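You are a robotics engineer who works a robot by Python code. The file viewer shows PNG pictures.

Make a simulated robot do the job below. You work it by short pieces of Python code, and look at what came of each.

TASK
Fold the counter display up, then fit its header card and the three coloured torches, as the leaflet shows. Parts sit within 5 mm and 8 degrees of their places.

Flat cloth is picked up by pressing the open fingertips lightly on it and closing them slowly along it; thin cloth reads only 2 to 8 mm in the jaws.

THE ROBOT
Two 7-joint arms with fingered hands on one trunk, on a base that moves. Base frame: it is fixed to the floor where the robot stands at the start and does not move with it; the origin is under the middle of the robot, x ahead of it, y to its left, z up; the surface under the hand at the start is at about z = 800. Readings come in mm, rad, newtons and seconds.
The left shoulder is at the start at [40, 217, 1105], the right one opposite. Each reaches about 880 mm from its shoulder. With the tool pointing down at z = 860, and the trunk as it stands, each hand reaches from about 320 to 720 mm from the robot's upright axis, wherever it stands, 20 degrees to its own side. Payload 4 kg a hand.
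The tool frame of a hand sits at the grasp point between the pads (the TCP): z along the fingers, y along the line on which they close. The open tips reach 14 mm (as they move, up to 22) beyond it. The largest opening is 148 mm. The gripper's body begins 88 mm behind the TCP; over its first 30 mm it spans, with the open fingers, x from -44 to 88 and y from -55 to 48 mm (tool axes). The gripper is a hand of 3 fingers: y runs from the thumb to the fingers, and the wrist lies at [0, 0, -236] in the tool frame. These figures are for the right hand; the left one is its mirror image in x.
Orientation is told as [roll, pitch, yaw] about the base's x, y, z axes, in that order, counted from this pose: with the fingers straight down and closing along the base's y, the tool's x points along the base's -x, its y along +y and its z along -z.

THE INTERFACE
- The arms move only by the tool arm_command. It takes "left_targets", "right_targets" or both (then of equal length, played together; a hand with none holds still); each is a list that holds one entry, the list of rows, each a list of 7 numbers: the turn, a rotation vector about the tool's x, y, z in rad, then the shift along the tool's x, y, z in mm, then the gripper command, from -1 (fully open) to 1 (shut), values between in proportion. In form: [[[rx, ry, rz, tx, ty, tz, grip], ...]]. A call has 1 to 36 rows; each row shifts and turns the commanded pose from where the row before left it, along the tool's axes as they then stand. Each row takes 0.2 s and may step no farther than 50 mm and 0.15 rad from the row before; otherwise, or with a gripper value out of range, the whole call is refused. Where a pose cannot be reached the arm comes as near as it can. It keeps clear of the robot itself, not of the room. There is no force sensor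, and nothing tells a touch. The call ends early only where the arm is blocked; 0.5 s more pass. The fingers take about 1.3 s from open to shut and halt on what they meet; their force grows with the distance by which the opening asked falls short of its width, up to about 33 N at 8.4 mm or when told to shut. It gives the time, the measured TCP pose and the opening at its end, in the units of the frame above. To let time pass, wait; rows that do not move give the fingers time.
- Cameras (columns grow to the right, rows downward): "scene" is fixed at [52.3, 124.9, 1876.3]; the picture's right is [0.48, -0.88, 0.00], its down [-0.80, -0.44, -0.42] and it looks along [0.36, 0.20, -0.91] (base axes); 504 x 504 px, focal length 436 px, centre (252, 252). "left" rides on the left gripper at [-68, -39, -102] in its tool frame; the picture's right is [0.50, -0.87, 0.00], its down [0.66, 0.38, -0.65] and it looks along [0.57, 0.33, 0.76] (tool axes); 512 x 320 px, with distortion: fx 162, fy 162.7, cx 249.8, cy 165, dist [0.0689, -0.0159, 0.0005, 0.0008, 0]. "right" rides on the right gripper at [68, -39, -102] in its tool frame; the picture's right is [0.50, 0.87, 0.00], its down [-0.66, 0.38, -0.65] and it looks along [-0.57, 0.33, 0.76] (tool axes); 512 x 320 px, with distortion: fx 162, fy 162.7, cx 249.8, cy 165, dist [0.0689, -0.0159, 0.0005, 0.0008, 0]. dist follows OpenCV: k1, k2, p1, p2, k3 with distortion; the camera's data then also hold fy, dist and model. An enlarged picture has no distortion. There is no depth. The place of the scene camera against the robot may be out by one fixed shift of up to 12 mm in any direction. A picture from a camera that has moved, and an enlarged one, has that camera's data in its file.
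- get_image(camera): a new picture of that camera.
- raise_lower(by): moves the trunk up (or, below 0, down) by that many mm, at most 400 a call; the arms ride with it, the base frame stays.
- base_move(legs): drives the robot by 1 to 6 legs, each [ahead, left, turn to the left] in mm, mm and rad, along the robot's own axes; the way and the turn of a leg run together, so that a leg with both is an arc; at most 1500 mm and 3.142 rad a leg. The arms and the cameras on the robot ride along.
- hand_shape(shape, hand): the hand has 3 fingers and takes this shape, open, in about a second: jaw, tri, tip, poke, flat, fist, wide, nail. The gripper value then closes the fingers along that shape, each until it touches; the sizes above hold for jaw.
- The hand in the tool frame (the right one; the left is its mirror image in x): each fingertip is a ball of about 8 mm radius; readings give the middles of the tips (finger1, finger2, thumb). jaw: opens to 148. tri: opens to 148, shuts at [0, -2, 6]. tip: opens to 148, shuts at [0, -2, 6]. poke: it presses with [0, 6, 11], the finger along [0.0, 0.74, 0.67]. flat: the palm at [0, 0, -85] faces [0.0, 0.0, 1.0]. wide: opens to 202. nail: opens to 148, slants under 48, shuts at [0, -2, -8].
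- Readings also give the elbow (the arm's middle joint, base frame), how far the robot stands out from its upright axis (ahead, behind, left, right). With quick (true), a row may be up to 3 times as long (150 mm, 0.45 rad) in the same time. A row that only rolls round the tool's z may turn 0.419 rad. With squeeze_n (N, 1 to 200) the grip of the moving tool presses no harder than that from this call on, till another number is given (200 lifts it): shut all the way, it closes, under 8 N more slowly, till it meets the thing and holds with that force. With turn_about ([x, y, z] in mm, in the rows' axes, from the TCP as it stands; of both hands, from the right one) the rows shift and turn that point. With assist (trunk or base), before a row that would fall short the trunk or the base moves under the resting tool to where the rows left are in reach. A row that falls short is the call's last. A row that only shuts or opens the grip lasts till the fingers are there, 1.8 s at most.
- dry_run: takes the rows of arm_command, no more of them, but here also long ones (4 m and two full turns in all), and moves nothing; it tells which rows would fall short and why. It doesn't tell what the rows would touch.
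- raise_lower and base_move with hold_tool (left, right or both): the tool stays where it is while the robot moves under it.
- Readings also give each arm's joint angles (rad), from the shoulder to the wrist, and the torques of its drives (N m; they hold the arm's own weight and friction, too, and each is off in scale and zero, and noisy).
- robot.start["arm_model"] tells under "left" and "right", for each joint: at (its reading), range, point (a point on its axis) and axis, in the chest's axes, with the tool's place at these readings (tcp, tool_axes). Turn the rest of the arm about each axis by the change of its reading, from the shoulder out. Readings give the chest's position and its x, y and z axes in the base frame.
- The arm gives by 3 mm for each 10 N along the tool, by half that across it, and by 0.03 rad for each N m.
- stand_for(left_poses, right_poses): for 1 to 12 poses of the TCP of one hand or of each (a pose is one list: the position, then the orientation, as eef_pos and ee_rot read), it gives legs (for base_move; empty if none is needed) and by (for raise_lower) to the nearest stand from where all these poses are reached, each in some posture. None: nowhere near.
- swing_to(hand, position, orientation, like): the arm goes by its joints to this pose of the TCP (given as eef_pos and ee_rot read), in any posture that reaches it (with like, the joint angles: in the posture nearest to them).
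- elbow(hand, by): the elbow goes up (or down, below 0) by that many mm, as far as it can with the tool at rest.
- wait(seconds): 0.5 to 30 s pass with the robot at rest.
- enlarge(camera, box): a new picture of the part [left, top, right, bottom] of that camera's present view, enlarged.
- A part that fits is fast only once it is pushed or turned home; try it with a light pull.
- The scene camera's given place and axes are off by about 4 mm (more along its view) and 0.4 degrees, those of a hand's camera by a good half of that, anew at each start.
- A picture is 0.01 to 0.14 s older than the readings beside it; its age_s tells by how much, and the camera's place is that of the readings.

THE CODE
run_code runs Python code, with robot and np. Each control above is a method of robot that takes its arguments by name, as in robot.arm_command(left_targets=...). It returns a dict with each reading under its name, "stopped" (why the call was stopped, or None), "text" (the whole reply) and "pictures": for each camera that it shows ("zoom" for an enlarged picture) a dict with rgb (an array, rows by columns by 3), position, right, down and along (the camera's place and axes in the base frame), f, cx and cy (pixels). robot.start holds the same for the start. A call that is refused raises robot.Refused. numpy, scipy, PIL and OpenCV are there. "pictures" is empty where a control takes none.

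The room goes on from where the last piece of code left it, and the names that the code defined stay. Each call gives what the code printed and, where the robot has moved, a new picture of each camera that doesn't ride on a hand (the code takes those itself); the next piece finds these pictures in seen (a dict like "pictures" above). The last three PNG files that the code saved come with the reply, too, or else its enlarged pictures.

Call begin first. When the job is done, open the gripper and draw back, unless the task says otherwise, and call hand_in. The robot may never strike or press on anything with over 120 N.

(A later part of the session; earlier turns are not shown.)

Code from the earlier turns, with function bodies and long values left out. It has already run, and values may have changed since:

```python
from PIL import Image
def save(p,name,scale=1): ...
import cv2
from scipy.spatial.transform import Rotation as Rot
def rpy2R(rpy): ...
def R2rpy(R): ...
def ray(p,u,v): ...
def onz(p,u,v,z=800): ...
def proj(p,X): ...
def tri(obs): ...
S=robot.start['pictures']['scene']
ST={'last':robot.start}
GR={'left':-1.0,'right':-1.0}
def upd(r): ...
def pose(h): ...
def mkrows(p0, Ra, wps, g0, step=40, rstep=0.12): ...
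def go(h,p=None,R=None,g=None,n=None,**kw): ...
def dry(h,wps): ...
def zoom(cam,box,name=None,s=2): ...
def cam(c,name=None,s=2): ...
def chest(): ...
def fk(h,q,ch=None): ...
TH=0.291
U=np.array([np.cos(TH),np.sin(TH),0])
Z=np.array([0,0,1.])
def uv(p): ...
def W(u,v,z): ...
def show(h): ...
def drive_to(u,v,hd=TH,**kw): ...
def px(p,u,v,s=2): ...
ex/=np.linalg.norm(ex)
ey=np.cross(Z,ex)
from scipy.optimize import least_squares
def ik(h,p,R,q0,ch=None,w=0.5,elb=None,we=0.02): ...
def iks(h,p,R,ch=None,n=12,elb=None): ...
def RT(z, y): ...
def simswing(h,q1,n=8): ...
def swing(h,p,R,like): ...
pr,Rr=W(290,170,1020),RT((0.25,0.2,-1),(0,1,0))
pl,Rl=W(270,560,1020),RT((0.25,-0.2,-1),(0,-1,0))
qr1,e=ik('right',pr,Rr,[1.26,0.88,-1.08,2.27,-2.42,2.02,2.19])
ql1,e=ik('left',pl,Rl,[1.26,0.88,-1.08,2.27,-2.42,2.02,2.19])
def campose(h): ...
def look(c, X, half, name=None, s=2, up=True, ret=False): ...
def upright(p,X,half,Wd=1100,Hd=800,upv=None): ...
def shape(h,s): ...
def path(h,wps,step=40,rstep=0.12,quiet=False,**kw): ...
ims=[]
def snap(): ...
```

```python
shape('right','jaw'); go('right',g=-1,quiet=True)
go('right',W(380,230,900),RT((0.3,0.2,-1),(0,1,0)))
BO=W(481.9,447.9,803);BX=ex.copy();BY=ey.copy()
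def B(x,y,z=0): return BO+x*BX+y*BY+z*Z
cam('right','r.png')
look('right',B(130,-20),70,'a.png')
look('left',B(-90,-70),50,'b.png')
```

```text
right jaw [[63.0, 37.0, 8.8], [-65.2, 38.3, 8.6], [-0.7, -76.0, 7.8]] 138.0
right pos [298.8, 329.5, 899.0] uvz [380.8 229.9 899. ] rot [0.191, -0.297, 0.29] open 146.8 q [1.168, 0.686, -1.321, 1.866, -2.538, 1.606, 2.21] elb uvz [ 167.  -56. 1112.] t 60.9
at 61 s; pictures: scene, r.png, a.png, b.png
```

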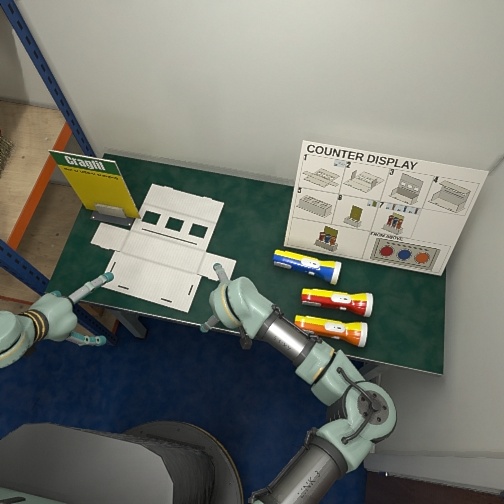

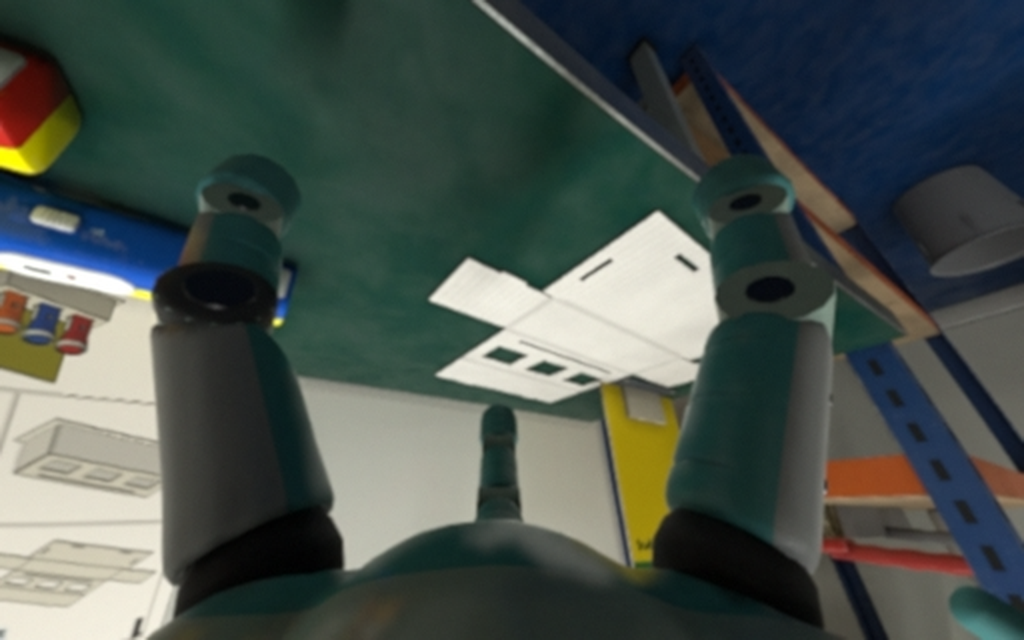

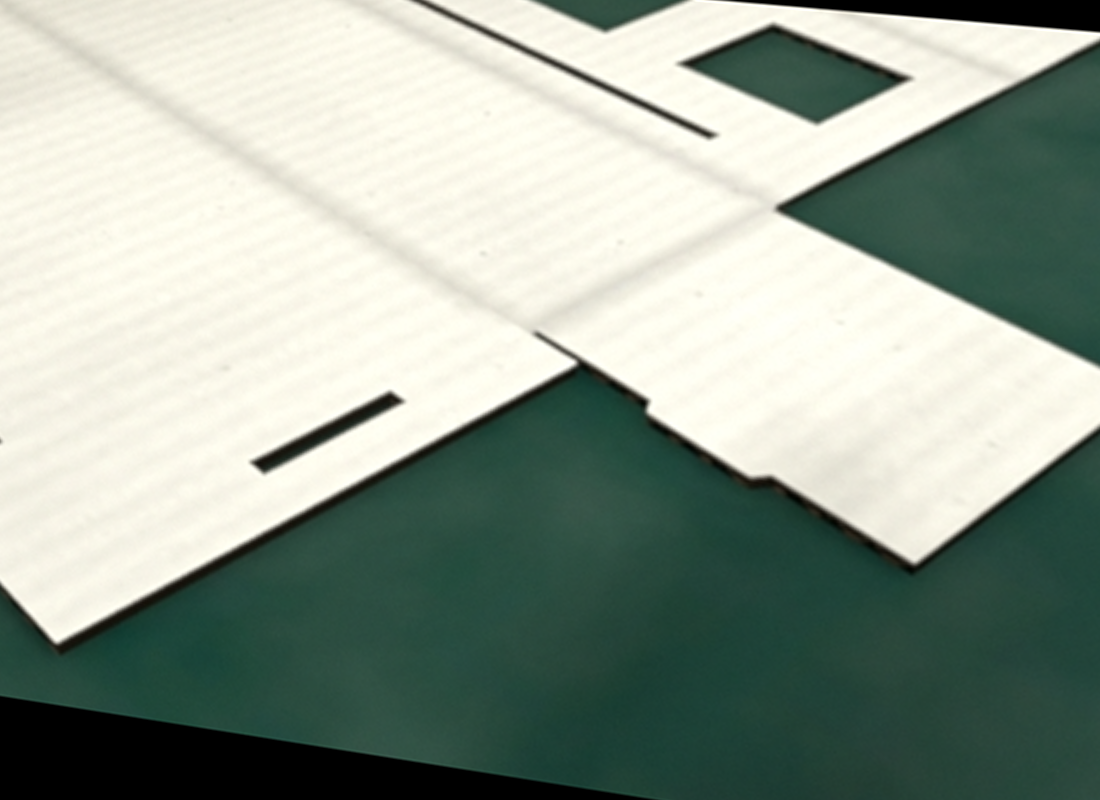

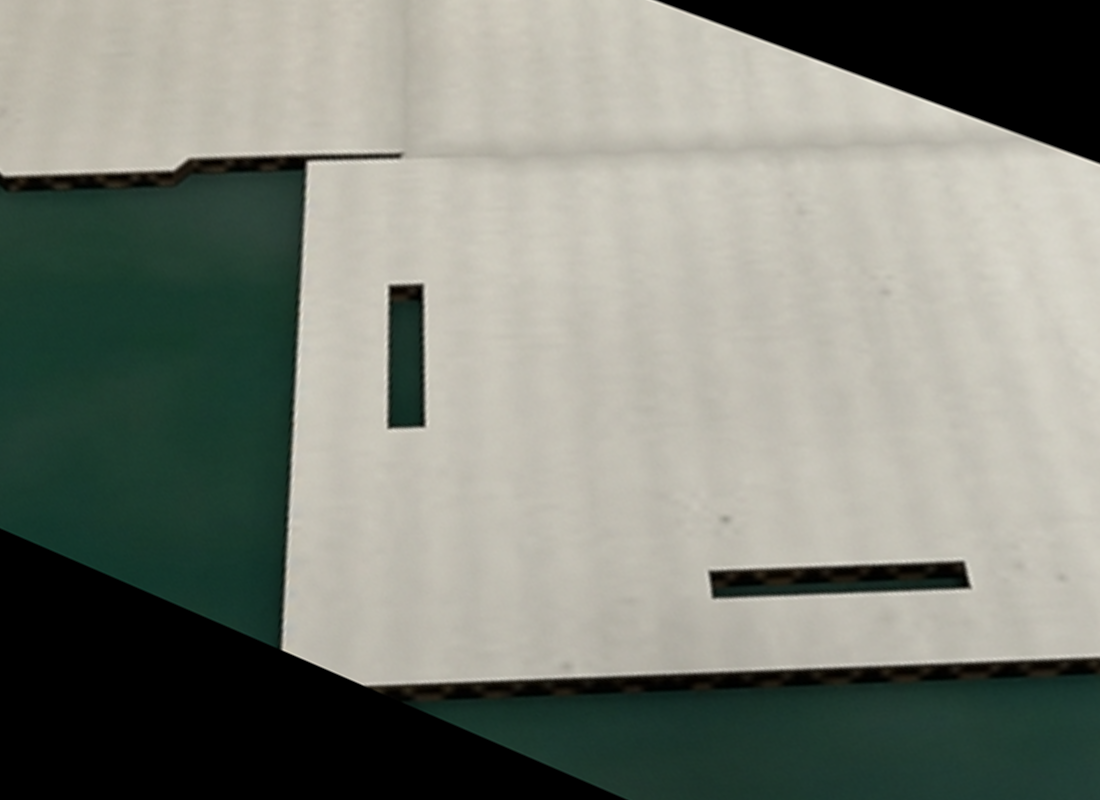

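```python
VIEWS=[]
def grab(c):
    p=robot.get_image(camera=c)['pictures'][c] if c!='scene' else S
    out=[]
    for X in (B(0,-50),B(0,140),B(130,30),B(-130,30)):
        u,v=proj(p,X)[0]
        if c=='scene':
            box=[u-45,v-45,u+45,v+45]
        else:
            if not(130<u<380 and 10<v<260): continue
            v=max(v,51); box=[u-80,v-50,u+80,v+50]
        z=zoom(c,np.round(box)); z['cam']=c; out.append(z)
    VIEWS.extend(out); return len(out)
print(grab('left'),grab('right'),grab('scene'))
for p,R in [(W(450,330,950),RT((0.1,0,-1),(0,1,0))),(W(500,380,930),RT((0,-0.1,-1),(-0.6,0.8,0))),(W(430,380,930),RT((0.1,-0.15,-1),(0.7,0.7,0))),(W(520,300,900),RT((0.2,0.1,-1),(-0.9,0.5,0))),(W(380,250,1000),RT((0.1,0.1,-1),(0,1,0)))]:
    go('right',p,R); upd(robot.wait(seconds=0.5)); print(grab('right'))
go('right',W(330,130,1000),RT((0.25,0.1,-1),(0,1,0)))
```

```text
4 4 4
right pos [336.8, 446.8, 949.9] uvz [450.8 331.4 949.9] rot [-0.008, -0.097, 0.292] open 146.8 q [1.456, 0.197, -1.468, 1.204, -2.398, 1.888, 1.967] elb uvz [ 243.  111. 1182.] t 62.4
4
  NOTE ['right hand out of reach, approached as far as the arm can: row 6 (row 6: the arm is stretched; short by 11.0 mm and 0.105 rad)']
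STOPPED None
right pos [365.4, 496.8, 932.3] uvz [492.6 371.1 932.3] rot [-0.067, 0.028, 0.809] open 146.8 q [1.491, -0.257, -1.602, 0.257, -2.229, 1.834, 0.995] elb uvz [ 229.  273. 1195.] t 64.8
4
right pos [299.4, 483.4, 929.9] uvz [425.5 377.2 929.9] rot [-0.035, -0.18, -0.491] open 146.8 q [1.431, 0.026, -1.515, 1.14, -2.553, 2.019, 2.794] elb uvz [ 250.  172. 1175.] t 68.2
3
right pos [412.8, 438.1, 900.4] uvz [521.1 301.2 900.4] rot [-0.122, -0.179, 1.351] open 146.8 q [1.433, 0.197, -1.585, 0.929, -2.145, 1.475, 0.85] elb uvz [ 249.  114. 1168.] t 73.1
4
right pos [293.5, 348.6, 999.4] uvz [381.2 249.7 999.4] rot [0.11, -0.099, 0.29] open 146.8 q [1.513, 0.565, -1.429, 1.714, -2.251, 1.873, 2.112] elb uvz [ 208.  -16. 1203.] t 76.5
4
right pos [278.7, 217.0, 999.9] uvz [329.2 127.9 999.9] rot [0.096, -0.25, 0.292] open 146.8 q [1.464, 0.962, -1.391, 2.08, -2.32, 1.787, 2.114] elb uvz [ 118. -130. 1199.] t 78.3
at 78 s; pictures: scene, 128_zoom.png, 129_zoom.png, 130_zoom.png
```

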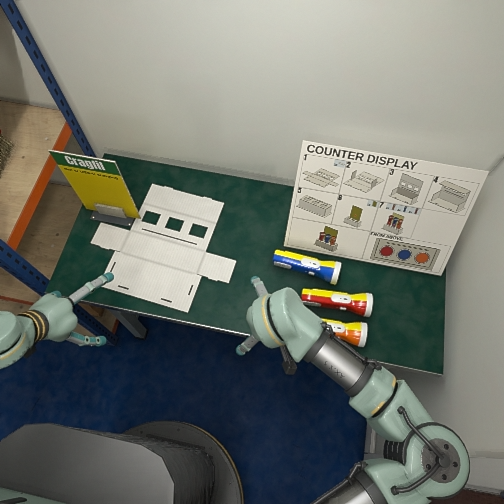

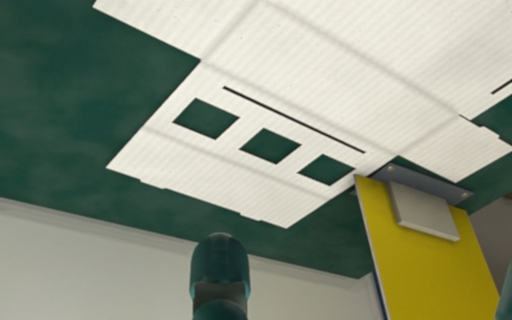

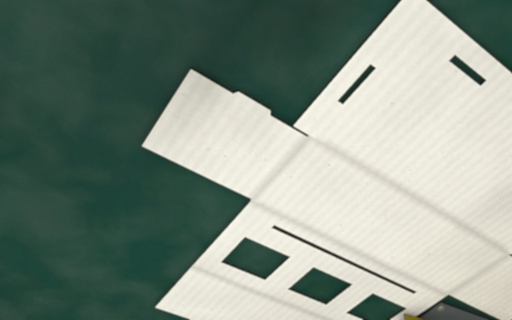

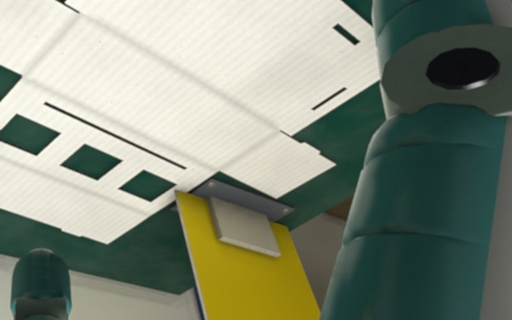

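```python
for p,R in [(W(340,500,980),RT((0.3,0,-1),(0,-1,0))),(W(420,470,950),RT((0.1,0,-1),(0,-1,0))),(W(400,420,930),RT((0.1,0.15,-1),(0.7,-0.7,0))),(W(450,450,930),RT((0.1,0,-1),(-0.5,-0.8,0))),(W(340,500,900),RT((0.3,0,-1),(0,-1,0)))]:
    go('left',p,R); upd(robot.wait(seconds=0.5)); print(grab('left'))
go('left',W(300,560,1000),RT((0.25,-0.1,-1),(0,-1,0)))
print(len(VIEWS))
```

```text
left pos [178.1, 577.0, 976.6] uvz [336.2 501.6 976.6] rot [-0.002, 0.304, -2.847] open 147.6 q [1.798, 0.585, -1.906, 2.075, -2.267, 1.518, 2.669] elb uvz [ 196.  766. 1279.] t 80.1
4
left pos [268.7, 572.2, 950.6] uvz [421.6 471.1 950.6] rot [-0.001, 0.092, -2.846] open 147.6 q [1.681, 0.365, -1.881, 1.452, -1.96, 1.504, 2.213] elb uvz [ 231.  694. 1250.] t 81.8
4
left pos [262.8, 516.2, 929.4] uvz [399.9 419.1 929.4] rot [-0.036, 0.176, -2.067] open 147.6 q [1.595, 0.195, -1.763, 1.415, -2.231, 1.806, 3.021] elb uvz [ 248.  630. 1216.] t 84.3
4
left pos [301.1, 559.4, 928.6] uvz [448.9 449.5 928.6] rot [-0.052, 0.087, 2.873] open 147.6 q [1.627, 0.278, -1.834, 1.274, -1.983, 1.534, 1.559] elb uvz [ 240.  660. 1224.] t 87.7
4
left pos [182.8, 577.2, 898.8] uvz [340.7 500.5 898.8] rot [0.002, 0.294, -2.845] open 147.6 q [1.525, 0.583, -1.829, 2.0, -2.491, 1.55, 2.639] elb uvz [ 203.  764. 1196.] t 89.8
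4
left pos [127.8, 623.7, 1002.2] uvz [ 301.4  560.8 1002.2] rot [0.096, 0.244, -2.857] open 147.6 q [1.737, 0.857, -1.723, 2.189, -2.19, 1.59, 2.433] elb uvz [ 142.  846. 1256.] t 91.8
51
at 92 s; pictures: scene, 165_zoom.png, 166_zoom.png, 167_zoom.png
```

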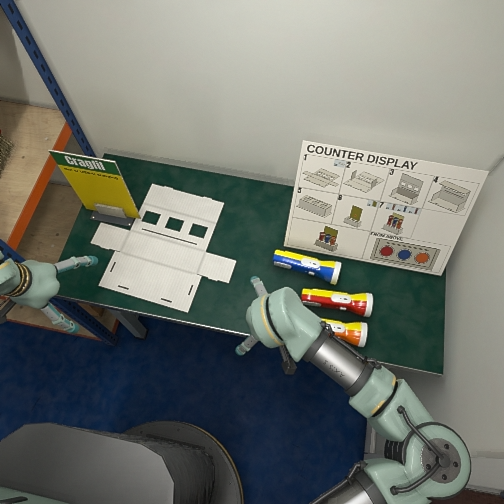

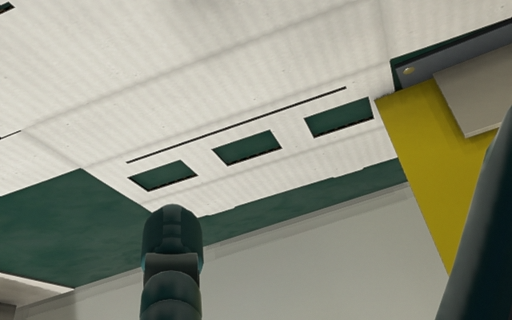

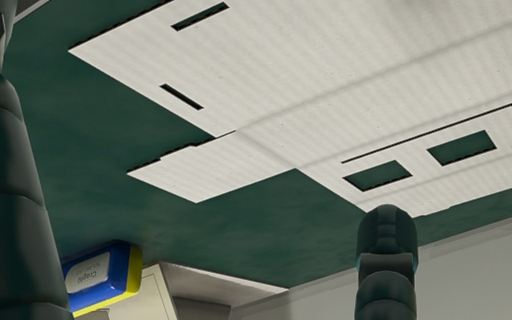

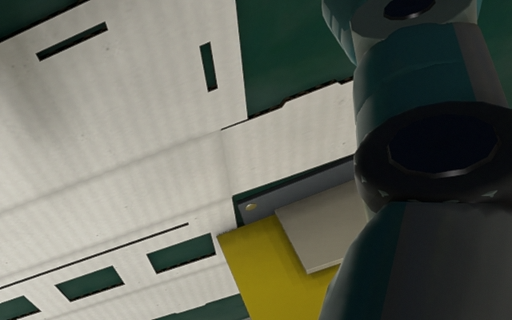

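```python
from scipy.ndimage import map_coordinates, gaussian_filter
CAL={c:np.zeros(6) for c in ('left','right','scene')}
def corr(p,c6):
    Rc=np.stack([p['right'],p['down'],p['along']],1); q=dict(p)
    q['position']=np.array(p['position'])+Rc@c6[:3]; Rn=Rc@Rot.from_rotvec(c6[3:]).as_matrix()
    q['right'],q['down'],q['along']=Rn.T; return q
SH0=dict(fw=124.5,fd=105,bw=110.5,wl=199,wy0=1,wy1=67,fy=227.7,hx=70,hw=22.3,hy0=104,hy1=140.3,sx0=108,sx1=112.7,sy0=31.5,sy1=61.5,tx0=45,tx1=75,ty0=89.3,ty1=94)
def edges(s):
    E=[] # a,b, outward
    E.append(((-s['fw'],-s['fd']),(s['fw'],-s['fd']),(0,-1),10))
    for g in (1,-1):
        E.append(((g*s['fw'],-s['fd']),(g*s['fw'],-2),(g,0),6))
        E.append(((g*s['wl'],s['wy0']),(g*s['wl'],s['wy1']),(g,0),5))
        E.append(((g*s['bw'],s['wy1']),(g*s['wl'],s['wy1']),(0,1),5))
        E.append(((g*175,s['wy0']),(g*s['wl'],s['wy0']),(0,-1),3))
        E.append(((g*s['bw'],s['wy1']),(g*s['bw'],s['fy']),(g,0),8))
        E.append(((g*80,s['fy']),(g*s['bw'],s['fy']),(0,1),2))
        for a,b,n in [((s['sx0'],-s['sy0']),(s['sx0'],-s['sy1']),(1,0)),((s['sx1'],-s['sy0']),(s['sx1'],-s['sy1']),(-1,0)),((s['sx0'],-s['sy0']),(s['sx1'],-s['sy0']),(0,-1)),((s['sx0'],-s['sy1']),(s['sx1'],-s['sy1']),(0,1)),
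                      ((s['tx0'],-s['ty0']),(s['tx1'],-s['ty0']),(0,-1)),((s['tx0'],-s['ty1']),(s['tx1'],-s['ty1']),(0,1)),((s['tx0'],-s['ty0']),(s['tx0'],-s['ty1']),(1,0)),((s['tx1'],-s['ty0']),(s['tx1'],-s['ty1']),(-1,0))]:
            E.append(((g*a[0],a[1]),(g*b[0],b[1]),(g*n[0],n[1]),2 if abs(a[0]-b[0])+abs(a[1]-b[1])>10 else 1))
    E.append(((-40,s['fy']),(40,s['fy']),(0,1),4))
    for c in (-s['hx'],0,s['hx']):
        x0,x1,y0,y1=c-s['hw'],c+s['hw'],s['hy0'],s['hy1']
        E+=[((x0,y0),(x1,y0),(0,1),2),((x0,y1),(x1,y1),(0,-1),2),((x0,y0),(x0,y1),(1,0),2),((x1,y0),(x1,y1),(-1,0),2)]
    Pp=[];N=[]
    for a,b,n,k in E:
        for t in (np.arange(k)+1)/(k+1): Pp.append(np.array(a)*(1-t)+np.array(b)*t);N.append(n)
    return np.array(Pp),np.array(N,float)
def toW(Pp,N,ps):
    c,s=np.cos(ps[3]),np.sin(ps[3]); A=np.array([[s,-c,0],[c,s,0]])  # X right, Y depth (yaw of depth axis)
    return ps[:3]+Pp@A,N@A
def measure(p,X,Nw,Tw,rng,ch=2,thr=45):
    if 'g' not in p: p['g']=gaussian_filter(np.asarray(p['rgb'])[...,ch].astype(float),0.6)
    g=p['g'];m=proj(p,X);t=proj(p,X+Tw)-m;t/=np.linalg.norm(t,axis=1)[:,None];n=np.stack([t[:,1],-t[:,0]],1)
    dn=((proj(p,X+Nw)-m)*n).sum(1);n*=np.sign(dn)[:,None]
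    ss=np.arange(-rng-2,rng+2.01,0.25);out=[]
    for i in range(len(X)):
        if not(rng+3<m[i,0]<g.shape[1]-rng-3 and rng+3<m[i,1]<g.shape[0]-rng-3) or (X[i]-p['position'])@p['along']<20: continue
        pr=np.mean([map_coordinates(g,[m[i,1]+ss*n[i,1]+k*t[i,1],m[i,0]+ss*n[i,0]+k*t[i,0]],order=1) for k in(-1,0,1)],0)
        d=pr[:-8]-pr[8:];j=np.argmax(d)
        if d[j]<thr or j==0 or j==len(d)-1: continue
        lo,hi=max(0,j-4),min(len(d),j+5);w=np.clip(d[lo:hi]-0.6*d[j],0,None);s0=(ss[4:-4][lo:hi]*w).sum()/w.sum()
        out.append((i,*(m[i]+s0*n[i]),*n[i],abs(dn[i])))
    return np.array(out).reshape(-1,6)
keys=list(SH0);x=np.concatenate([[*BO,0.206],[SH0[k] for k in keys],np.zeros(18)]);x00=x.copy();CN=['left','right','scene']
def unpack(x): return x[:4],dict(zip(keys,x[4:4+len(keys)])),{c:x[4+len(keys)+6*i:][:6] for i,c in enumerate(CN)}
for rng in (12,6,3,2):
    ps,s,cal=unpack(x);X,Nw=toW(*edges(s),ps);Tw=np.cross(Z,Nw)
    M=[]
    for p in VIEWS:
        q=corr(p,cal[p['cam']]);M.append(measure(q,X,Nw,Tw,rng));p['g']=q['g']
    def f(x):
        ps,s,cal=unpack(x);X,_=toW(*edges(s),ps);e=[]
        for p,m in zip(VIEWS,M):
            if len(m): e.append(((proj(corr(p,cal[p['cam']]),X[m[:,0].astype(int)])-m[:,1:3])*m[:,3:5]).sum(1))
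        for c in CN: e.append(cal[c]/np.array([2.5,2.5,2.5,.005,.005,.005])/(3 if c=='scene' else 1)*2)
        e.append((x[4:4+len(keys)]-x00[4:4+len(keys)])*0.3)
        return np.concatenate(e)
    sol=least_squares(f,x,loss='soft_l1',f_scale=0.7,x_scale='jac',max_nfev=15);x=sol.x
    print(rng,len(sol.fun),np.median(np.abs(sol.fun)))
ps,s,cal=unpack(x);print(ps,uv(ps[:3]));print({k:round(v,1) for k,v in s.items()});print(cal)
save(VIEWS[0],'a.png',1)
```

```text
Traceback (most recent call last):
  File "code24", line 60, in <module>
    sol=least_squares(f,x,loss='soft_l1',f_scale=0.7,x_scale='jac',max_nfev=15);x=sol.x
  File "code24", line 56, in f
    if len(m): e.append(((proj(corr(p,cal[p['cam']]),X[m[:,0].astype(int)])-m[:,1:3])*m[:,3:5]).sum(1))
                                                     ~^^^^^^^^^^^^^^^^^^^^
IndexError: index 116 is out of bounds for axis 0 with size 116
at 92 s; pictures: none, as the robot has not moved
```

```python
def edges(s):
    E=[]
    E.append(((-s['fw'],-s['fd']),(s['fw'],-s['fd']),(0,-1),10))
    for g in (1,-1):
        E.append(((g*s['fw'],-s['fd']),(g*s['fw'],-2),(g,0),6))
        E.append(((g*s['wl'],s['wy0']),(g*s['wl'],s['wy1']),(g,0),5))
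        E.append(((g*s['bw'],s['wy1']),(g*s['wl'],s['wy1']),(0,1),5))
        E.append(((g*175,s['wy0']),(g*s['wl'],s['wy0']),(0,-1),3))
        E.append(((g*s['bw'],s['wy1']),(g*s['bw'],s['fy']),(g,0),8))
        E.append(((g*80,s['fy']),(g*s['bw'],s['fy']),(0,1),2))
        for k,(a,b,n) in zip((2,2,1,1,2,2,1,1),[((s['sx0'],-s['sy0']),(s['sx0'],-s['sy1']),(1,0)),((s['sx1'],-s['sy0']),(s['sx1'],-s['sy1']),(-1,0)),((s['sx0'],-s['sy0']),(s['sx1'],-s['sy0']),(0,-1)),((s['sx0'],-s['sy1']),(s['sx1'],-s['sy1']),(0,1)),
                      ((s['tx0'],-s['ty0']),(s['tx1'],-s['ty0']),(0,-1)),((s['tx0'],-s['ty1']),(s['tx1'],-s['ty1']),(0,1)),((s['tx0'],-s['ty0']),(s['tx0'],-s['ty1']),(1,0)),((s['tx1'],-s['ty0']),(s['tx1'],-s['ty1']),(-1,0))]):
            E.append(((g*a[0],a[1]),(g*b[0],b[1]),(g*n[0],n[1]),k))
    E.append(((-40,s['fy']),(40,s['fy']),(0,1),4))
    for c in (-s['hx'],0,s['hx']):
        x0,x1,y0,y1=c-s['hw'],c+s['hw'],s['hy0'],s['hy1']
        E+=[((x0,y0),(x1,y0),(0,1),2),((x0,y1),(x1,y1),(0,-1),2),((x0,y0),(x0,y1),(1,0),2),((x1,y0),(x1,y1),(-1,0),2)]
    Pp=[];N=[]
    for a,b,n,k in E:
        for t in (np.arange(k)+1)/(k+1): Pp.append(np.array(a)*(1-t)+np.array(b)*t);N.append(n)
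    return np.array(Pp),np.array(N,float)
x=x00.copy();ns=len(keys)
for it,rng in enumerate((14,10,6,3,2)):
    ps,s,cal=unpack(x);X,Nw=toW(*edges(s),ps);Tw=np.cross(Z,Nw)
    M=[]
    for p in VIEWS:
        q=corr(p,cal[p['cam']]);M.append(measure(q,X,Nw,Tw,rng));p['g']=q['g']
    def f(x):
        ps,s,cal=unpack(x);X,_=toW(*edges(s),ps);e=[]
        for p,m in zip(VIEWS,M):
            if len(m): e.append(((proj(corr(p,cal[p['cam']]),X[m[:,0].astype(int)])-m[:,1:3])*m[:,3:5]).sum(1))
        for c in CN: e.append(cal[c]/np.array([2.5,2.5,2.5,.005,.005,.005])/(3 if c=='scene' else 1)*2)
        e.append((x[4:4+ns]-x00[4:4+ns])*(50 if it<2 else 0.5))
        return np.concatenate(e)
    sol=least_squares(f,x,loss='soft_l1',f_scale=0.7,x_scale='jac',max_nfev=12);x=sol.x
    print(rng,len(sol.fun),np.median(np.abs(sol.fun)))
ps,s,cal=unpack(x);print(ps,uv(ps[:3]));print({k:round(float(v),1) for k,v in s.items()});print(cal)
X,_=toW(*edges(s),ps)
print([ (p['cam'][0],len(m),round(float(np.median(np.abs(((proj(corr(p,cal[p['cam']]),X[m[:,0].astype(int)])-m[:,1:3])*m[:,3:5]).sum(1)))),2)) for p,m in zip(VIEWS,M) if len(m)])
```

```text
14 1971 0.5556855001003363
10 2268 0.5301915716666541
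6 2310 0.4630201346347602
3 2369 0.45656816741402
2 2331 0.4471538599819357
[327.057 565.685 801.539   0.198] [475.608 448.066 801.539]
{'fw': 124.6, 'fd': 105.7, 'bw': 110.5, 'wl': 199.0, 'wy0': 0.5, 'wy1': 67.3, 'fy': 227.7, 'hx': 70.2, 'hw': 22.6, 'hy0': 103.9, 'hy1': 140.3, 'sx0': 108.3, 'sx1': 112.6, 'sy0': 31.4, 'sy1': 61.1, 'tx0': 45.3, 'tx1': 74.9, 'ty0': 89.3, 'ty1': 93.7}
{'left': array([ 2.983,  2.587,  3.673,  0.006, -0.004,  0.01 ]), 'right': array([ 0.533,  1.1  , -1.55 ,  0.005,  0.   ,  0.004]), 'scene': array([-4.838,  2.621, -2.956, -0.005,  0.004,  0.009])}
[('l', 99, 0.64), ('l', 68, 0.52), ('l', 69, 0.55), ('l', 61, 0.58), ('r', 60, 0.62), ('r', 65, 0.48), ('r', 77, 0.54), ('r', 42, 0.49), ('s', 40, 0.09), ('s', 48, 0.17), ('s', 47, 0.17), ('s', 36, 0.12), ('r', 6, 1.2), ('r', 51, 1.25), ('r', 27, 1.62), ('r', 31, 1.21), ('r', 11, 0.23), ('r', 44, 0.36), ('r', 17, 0.64), ('r', 51, 0.27), ('r', 6, 1.68), ('r', 36, 0.44), ('r', 37, 0.31), ('r', 34, 0.92), ('r', 40, 0.42), ('r', 28, 0.35), ('r', 48, 0.97), ('r', 86, 0.54), ('r', 68, 0.37), ('r', 71, 0.39), ('r', 69, 0.48), ('l', 65, 0.79), ('l', 55, 0.87), ('l', 62, 0.81), ('l', 42, 0.94), ('l', 26, 0.53), ('l', 46, 0.76), ('l', 48, 0.58), ('l', 18, 1.15), ('l', 27, 0.48), ('l', 50, 0.2), ('l', 29, 0.16), ('l', 46, 0.33), ('l', 1, 3.14), ('l', 34, 1.79), ('l', 43, 2.25), ('l', 6, 0.67), ('l', 76, 0.28), ('l', 46, 0.22), ('l', 57, 0.3), ('l', 44, 0.19)]
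at 92 s; pictures: none, as the robot has not moved
```

```python
CAL={c:cal[c].copy() for c in CN}; SH=dict(s); PS=ps.copy()
_S0=robot.start['pictures']['scene']; S=corr(_S0,CAL['scene'])
def zoom(c,box,name=None,s=2):
    p=corr(robot.enlarge(camera=c,box=[int(b) for b in box])['pictures']['zoom'],CAL[c]);p['cam']=c
    if name: save(p,name,s)
    return p
def cam(c,name=None,s=2):
    p=corr(robot.get_image(camera=c)['pictures'][c],CAL[c]);p['cam']=c
    if name: save(p,name,s)
    return p
def look(c,X,half,name=None,upv=None,Wd=1100,Hd=800):
    p=cam(c) if c!='scene' else S
    X=np.array(X,float);u,v=proj(p,X)[0]; d=np.linalg.norm(X-p['position'])
    cs=(X-p['position'])@p['along']/d
    hp=half*p['f']/d/cs**1.5*(1.25 if c!='scene' else 1.4)
    w,h=(504,504) if c=='scene' else (512,320)
    hy=min(hp,h/2);hx=hy*w/h
    u=np.clip(u,hx,w-hx);v=np.clip(v,hy,h-hy)
    z=zoom(c,[round(u-hx),round(v-hy),round(u+hx),round(v+hy)])
    q=upright(z,X,half,Wd,Hd,upv if upv is not None else (U if c=='scene' else None)); q['raw']=z; q['cam']=c
    if name: Image.fromarray(q['rgb']).save(name)
    return q
def B(x,y,z=0):
    c,s_=np.cos(PS[3]),np.sin(PS[3]); return PS[:3]+x*np.array([s_,-c,0])+y*np.array([c,s_,0])+z*Z
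def Bd(x,y,z=0): return B(x,y,z)-B(0,0,0)
def toB(p): d=np.array(p,float)-PS[:3]; return np.array([d@Bd(1,0),d@Bd(0,1),d[2]])
CMD={}
def sync(h=None):
    for k in ([h] if h else ['left','right']): CMD[k]=pose(k)
sync()
def err(h):
    p,R=pose(h);pc,Rc=CMD[h]; return uv(p-pc), uv(Rot.from_matrix(R@Rc.T).as_rotvec())
def show(h):
    r=ST['last'];e,er=err(h)
    print(h,'uvz',np.round(uv(r[h+'_eef_pos']),1),'B',np.round(toB(r[h+'_eef_pos']),1),'err',np.round(e,1),np.round(er,3),'open',r[h+'_opening'],'q',np.round(r[h+'_joint angles'],2),'elb',np.round(uv(r[h+'_elbow'])))
def applyrows(p,R,rows):
    for w in rows: p=p+R@np.array(w[3:6]); R=R@Rot.from_rotvec(w[:3]).as_matrix()
    return p,R
def send(rowsd,free=False,quiet=False,**kw):
    n=len(next(iter(rowsd.values())))
    for i in range(0,n,36):
        r=upd(robot.arm_command(**{h+'_targets':[rows[i:i+36]] for h,rows in rowsd.items()},**kw))
        for h,rows in rowsd.items(): GR[h]=rows[i:i+36][-1][6]; CMD[h]=applyrows(*CMD[h],rows[i:i+36])
        ex=[l for l in r['text'].split('\n') if not l.startswith(('time','left_','right_','trunk','robot x','stands','chest','left joints','right joints'))]
        if ex: print('  NOTE',ex)
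        if r['stopped'] or any(('short' in l or 'reach' in l) for l in ex):
            for h in rowsd: sync(h)
            for h in rowsd: show(h)
            raise RuntimeError('stopped: '+str(r['stopped'])+str(ex))
    if not quiet:
        for h in rowsd: show(h)
    if free:
        for h in rowsd:
            p,R=pose(h);pc,Rc=CMD[h];k=0.4
            CMD[h]=(pc+k*(p-pc),Rot.from_rotvec(k*Rot.from_matrix(R@Rc.T).as_rotvec()).as_matrix()@Rc)
    return r
def path(h,wps,step=40,rstep=0.12,**kw):
    rows,g=mkrows(*CMD[h],wps,GR[h],step,rstep); return send({h:rows},**kw)
def go(h,p=None,R=None,g=None,n=None,**kw): return path(h,[(p,R,g,n)],**kw)
def fly(h,p=None,R=None,g=None,n=None,**kw): return path(h,[(p,R,g,n)],free=True,**kw)
def rel(h,d,**kw): return go(h,CMD[h][0]+np.array(d,float),**kw)
def dry(h,wps):
    rows,g=mkrows(*CMD[h],wps,GR[h],60,0.15) if False else mkrows(*CMD[h],wps,GR[h],150,0.4)
    return robot.dry_run(**{h+'_targets':[rows[:36]]})['text'].split('\n')[0]
def tips(h):
    p,R=pose(h); return np.array(ST['last'][h+'_fingertips'])@R.T+p
_drive=drive_to
def drive(u,v,hd=TH,**kw): r=_drive(u,v,hd,**kw); sync(); return r
def swing(h,p,R,like):
    r=upd(robot.swing_to(hand=h,position=[float(x) for x in p],orientation=[float(x) for x in R2rpy(R)],like=[float(x) for x in like])); 
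    if r['stopped']: print('STOPPED',r['stopped']); sync(h)
    else: CMD[h]=(np.array(p,float),R.copy())
    show(h); return r
def overlay(q,segs,name,col=(255,0,0)):
    im=q['rgb'].copy()
    for a,b in segs:
        m=proj(q,[a,b]); cv2.line(im,tuple(np.round(m[0]*16).astype(int)),tuple(np.round(m[1]*16).astype(int)),col,1,cv2.LINE_AA,4)
    Image.fromarray(im).save(name)
fly('left',W(230,560,1030),RT((0.25,-0.1,-1),(0,-1,0)))
q=look('scene',W(420,420,800),280,'a.png')
```

```text
left uvz [ 231.2  560.2 1031. ] B [ -88.9 -253.8  229.5] err [1.2 0.2 1. ] [0.001 0.001 0.003] open 147.6 q [ 1.8   0.91 -1.67  2.44 -2.17  1.69  2.59] elb [ 126.  860. 1272.]
at 93 s; pictures: scene, a.png
```

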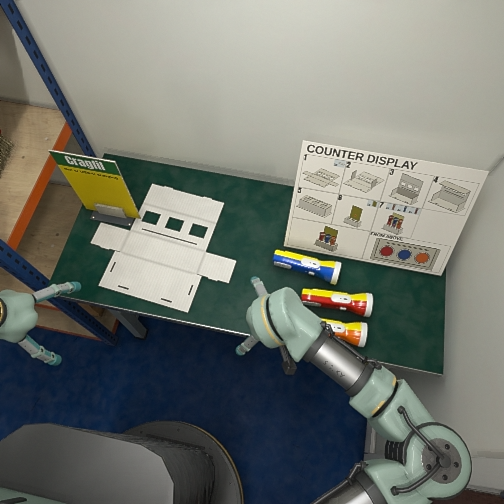

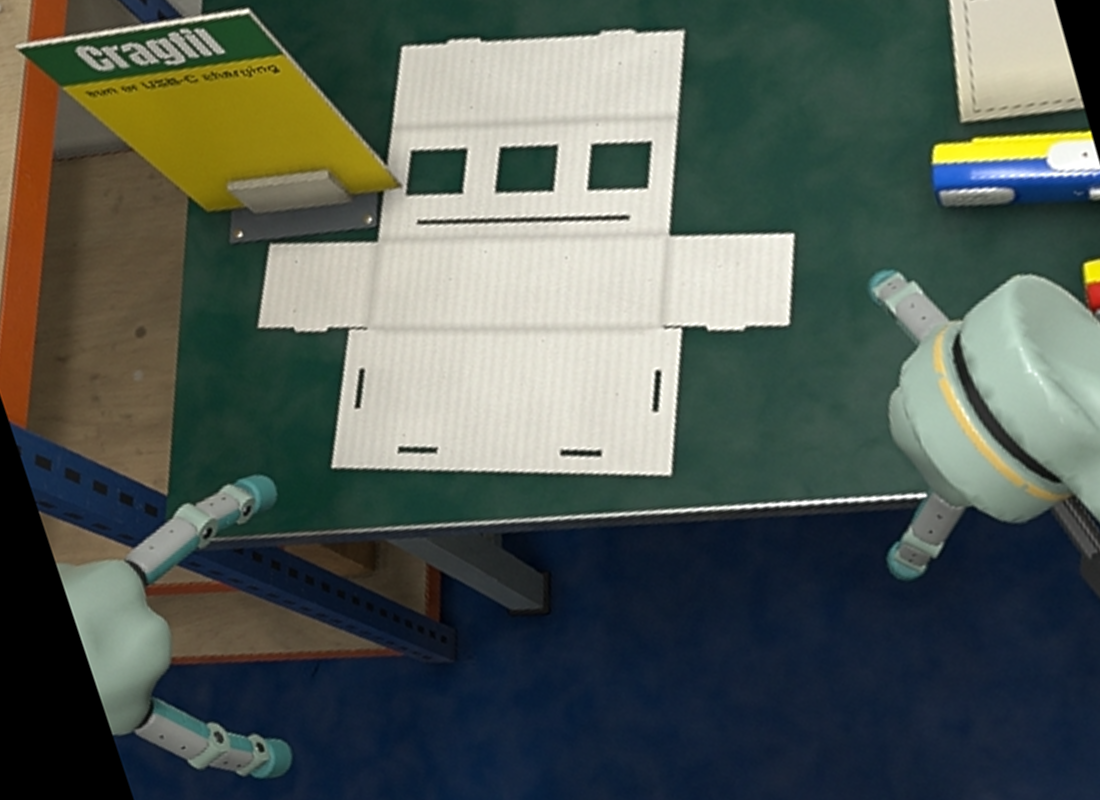

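```python
for a in [(215,541),(560,517),(920,494),(188,205),(168,520)]: print(uv(onz(q,*a,799)))
for a in [(933,150),(933,200),(1085,265)]: print('torch',uv(onz(q,*a,825)))
drive(-50,370)
Rdrag=RT((0,0,-1),(-np.cos(0.093),np.sin(0.093),0))
print(uv(Rdrag[:,1]),uv(Bd(0,-1)))
print(dry('right',[(B(20,110,100),Rdrag)]))
fly('right',W(470,280,950),RT((0,0,-1),(-0.7,0.7,0)))
fly('right',B(30,110,60),Rdrag,g=-0.8)
print([np.round(toB(t),1) for t in tips('right')])
cam('right','r.png')
```

```text
[334.194 673.031 799.   ]
[335.633 412.804 799.   ]
[335.618 170.979 799.   ]
[603.06  713.296 799.   ]
[352.227 712.251 799.   ]
torch [563.821 146.266 825.   ]
torch [527.932 148.591 825.   ]
torch [471.962  57.337 825.   ]
base [-49.009 371.375   0.   ] 0.292 None [565.0, 276.0, 553.0, 568.0]
[-0.996  0.093  0.   ] [-0.996  0.093  0.   ]
right hand would fall short: row 4 (row 4: the arm is stretched; short by 4.0 mm and 0.017 rad; the last pose is in reach with the trunk moved by -50.0 mm; with assist the robot looks for a place from which the rows are in reach)
right uvz [472.3 281.4 951.8] B [166.2  12.2 150.3] err [2.3 1.4 1.8] [ 0.003 -0.003  0.001] open 146.8 q [ 1.57  0.42 -1.66  1.62 -2.13  1.77  1.44] elb [ 339.   33. 1215.]
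  NOTE ['right hand out of reach, approached as far as the arm can: row 6 (row 6: the arm is stretched; short by 7.0 mm and 0.017 rad)']
right uvz [580.3 405.4 862.4] B [ 32.7 108.2  60.9] err [0. 0. 0.] [0. 0. 0.] open 133.2 q [ 1.38 -0.32 -1.74  0.17 -1.99  1.63  0.14] elb [ 323.  299. 1156.]
Traceback (most recent call last):
  File "code27", line 9, in <module>
    fly('right',B(30,110,60),Rdrag,g=-0.8)
    ~~~^^^^^^^^^^^^^^^^^^^^^^^^^^^^^^^^^^^
  File "code26", line 61, in fly
    def fly(h,p=None,R=None,g=None,n=None,**kw): return path(h,[(p,R,g,n)],free=True,**kw)
                                                        ~~~~^^^^^^^^^^^^^^^^^^^^^^^^^^^^^^
  File "code26", line 59, in path
    rows,g=mkrows(*CMD[h],wps,GR[h],step,rstep); return send({h:rows},**kw)
                                                        ~~~~^^^^^^^^^^^^^^^
  File "code26", line 50, in send
    raise RuntimeError('stopped: '+str(r['stopped'])+str(ex))
RuntimeError: stopped: None['right hand out of reach, approached as far as the arm can: row 6 (row 6: the arm is stretched; short by 7.0 mm and 0.017 rad)']
at 99 s; pictures: scene
```

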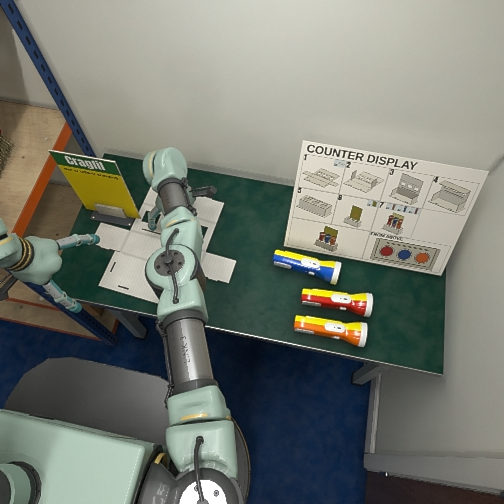

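```python
fly('right',B(20,-15,60),Rdrag,g=-0.8)
fly('right',B(20,-15,24))
print([np.round(toB(t),1) for t in tips('right')],ST['last']['right_fingertips'])
for z in (20,18,16.5,15,13.5):
    go('right',CMD['right'][0]*[1,1,0]+Z*(PS[2]+z),quiet=True)
    print(z,err('right'),[np.round(toB(t)[2],1) for t in tips('right')],ST['last']['right_fingertips'],ST['last']['right_joint torques'])
cam('right','r.png')
```

```text
right uvz [455.7 427.8 864.8] B [ 22.  -17.9  63.3] err [-3.1 -1.7  3.3] [-0.005 -0.003 -0.004] open 133.2 q [ 1.43  0.03 -1.77  1.32 -2.14  1.6   0.94] elb [ 355.  174. 1170.]
right uvz [455.9 429.6 827.2] B [ 20.2 -17.9  25.7] err [-2.9  0.1  1.7] [-0.001  0.    -0.001] open 133.2 q [ 1.36  0.01 -1.79  1.25 -2.17  1.55  0.93] elb [ 350.  181. 1144.]
[array([ 83.8, -54.9,  20. ]), array([-44.4, -55. ,  19.3]), array([20.2, 57.3, 19.9])] [[63.7, 36.9, 5.8], [-64.5, 37.3, 6.1], [-0.2, -75.2, 5.8]]
20 (array([-0.342, -0.563,  2.261]), array([-0.001,  0.   , -0.001])) [np.float64(16.6), np.float64(15.9), np.float64(16.5)] [[63.7, 36.9, 5.8], [-64.5, 37.3, 6.1], [-0.2, -75.2, 5.8]] [17.41, -1.17, 6.75, 0.45, 0.01, 0.05, -0.03]
18 (array([ 0.204, -0.831,  0.461]), array([-0.001,  0.   , -0.001])) [np.float64(12.8), np.float64(12.1), np.float64(12.7)] [[63.7, 36.9, 5.8], [-64.5, 37.3, 6.1], [-0.2, -75.2, 5.8]] [17.01, -0.54, 6.68, 0.17, -0.03, -0.04, -0.07]
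16.5 (array([-1.299, -2.364, -0.139]), array([-0.001,  0.   , -0.001])) [np.float64(10.7), np.float64(10.0), np.float64(10.6)] [[63.7, 36.9, 5.8], [-64.5, 37.3, 6.1], [-0.2, -75.2, 5.8]] [17.21, -1.58, 6.68, 0.21, 0.04, -0.03, -0.09]
15 (array([-1.864, -2.508,  0.861]), array([-0.001,  0.   , -0.001])) [np.float64(10.2), np.float64(9.5), np.float64(10.1)] [[63.7, 36.9, 5.8], [-64.5, 37.3, 6.1], [-0.2, -75.2, 5.8]] [17.03, -0.41, 6.55, 0.47, -0.06, -0.02, 0.0]
13.5 (array([-0.207, -2.9  ,  0.861]), array([ 0.002,  0.002, -0.001])) [np.float64(8.7), np.float64(8.2), np.float64(8.5)] [[63.7, 36.9, 5.8], [-64.5, 37.3, 6.1], [-0.2, -75.2, 5.8]] [15.97, -1.39, 6.39, -0.03, 0.06, -0.18, -0.07]
at 105 s; pictures: scene, r.png
```

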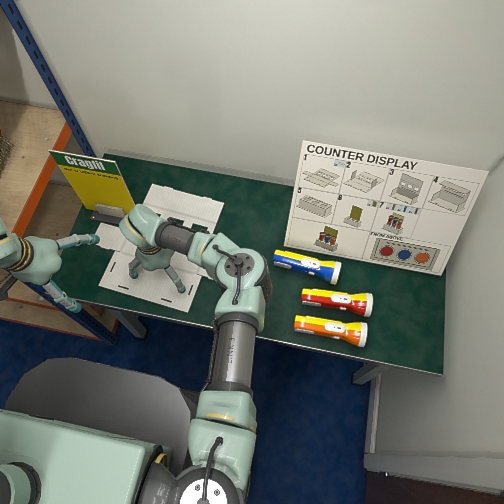

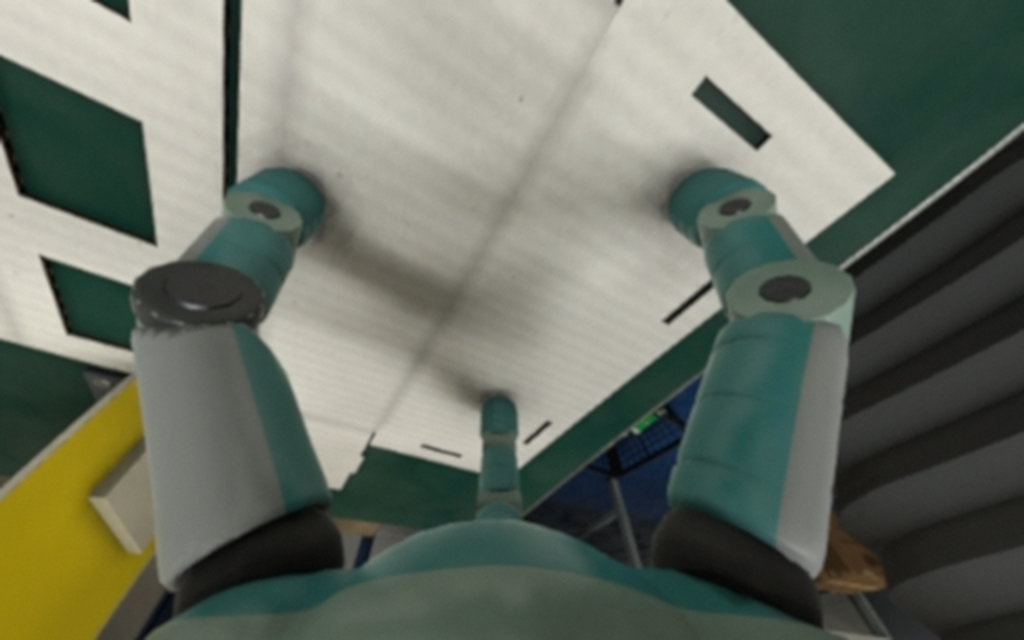

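```python
def st(h): print(h,'err',*err(h),'tipz',[float(np.round(toB(t)[2],1)) for t in tips(h)],ST['last'][h+'_fingertips'],ST['last'][h+'_joint torques'])
rel('right',[0,0,-1.5],quiet=True);st('right')
rel('right',Bd(20,-15),step=8,quiet=True);st('right')
def fitblank(imgs,ps0,rngs=(14,8,4,2),sel=None,fitz=False,verbose=True):
    ps=np.array(ps0,float);Pp,N=edges(SH)
    if sel is not None: k=sel(Pp);Pp,N=Pp[k],N[k]
    for rng in rngs:
        X,Nw=toW(Pp,N,ps);M=[measure(p,X,Nw,np.cross(Z,Nw),rng) for p in imgs]
        def f(d):
            X,_=toW(Pp,N,ps+d*[1,1,1 if fitz else 0,0.005])
            return np.concatenate([((proj(p,X[m[:,0].astype(int)])-m[:,1:3])*m[:,3:5]).sum(1) for p,m in zip(imgs,M) if len(m)]+[d*0.01])
        so=least_squares(f,np.zeros(4),loss='cauchy',f_scale=max(0.5,rng/4));ps=ps+so.x*[1,1,1 if fitz else 0,0.005]
    if verbose: print('blank',np.round(uv(ps[:3]),1),'yaw-TH',round(ps[3]-TH,4),'n',len(so.fun),'med',round(np.median(np.abs(so.fun)),2))
    return ps
z=zoom('scene',[85,165,255,335],'a.png')
p1=fitblank([z],PS+[*Bd(20,-15),0])
print(toB(p1[:3]))
```

```text
right err [-0.399 -2.842  2.561] [ 0.001 -0.    -0.001] tipz [8.1, 9.6, 8.8] [[64.5, 36.5, 6.5], [-65.2, 36.9, 4.9], [-0.2, -75.2, 5.8]] [14.57, -0.82, 5.21, 0.33, -0.03, -0.07, -0.01]
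right err [-0.622 -1.777  3.861] [-0.     0.002 -0.001] tipz [9.6, 9.7, 10.7] [[64.5, 36.5, 6.5], [-64.6, 37.7, 6.0], [-0.5, -74.3, 5.1]] [14.46, -0.18, 5.27, 0.73, 0.08, 0.24, -0.04]
blank [461.7 430.6 801.5] yaw-TH -0.1573 n 21 med 0.73
[ 18.709 -12.26    0.   ]
at 107 s; pictures: scene, a.png
```

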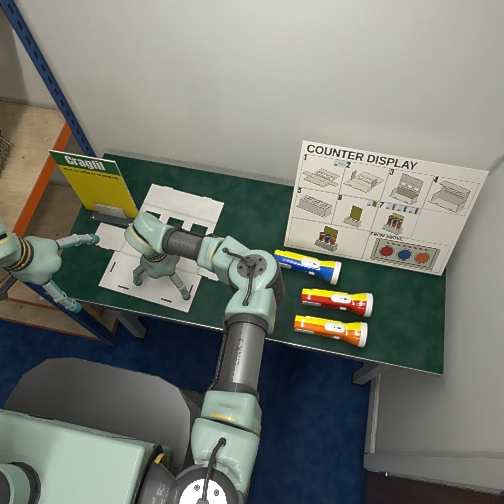

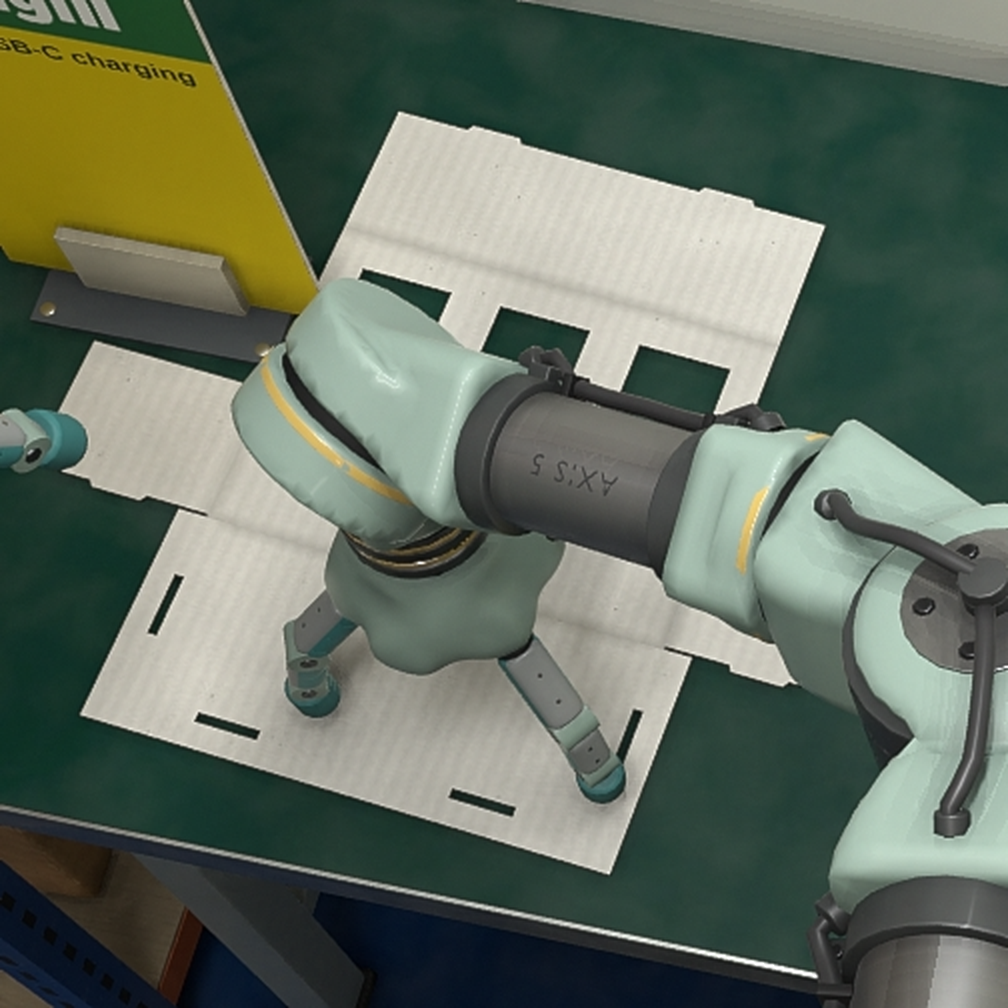

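```python
p1=fitblank([z],PS)
print(toB(p1[:3]),[np.round(toB(t),1) for t in tips('right')])
cam('right','r.png')
look('left',B(-80,-60),90,'b.png')
```

```text
blank [475.8 448.3 801.5] yaw-TH -0.0931 n 94 med 0.1
[-0.279  0.153  0.   ] [array([106.3, -68.3,   9.6]), array([-22.8, -69.1,   9.7]), array([41.6, 42.7, 10.7])]
at 107 s; pictures: r.png, b.png
```

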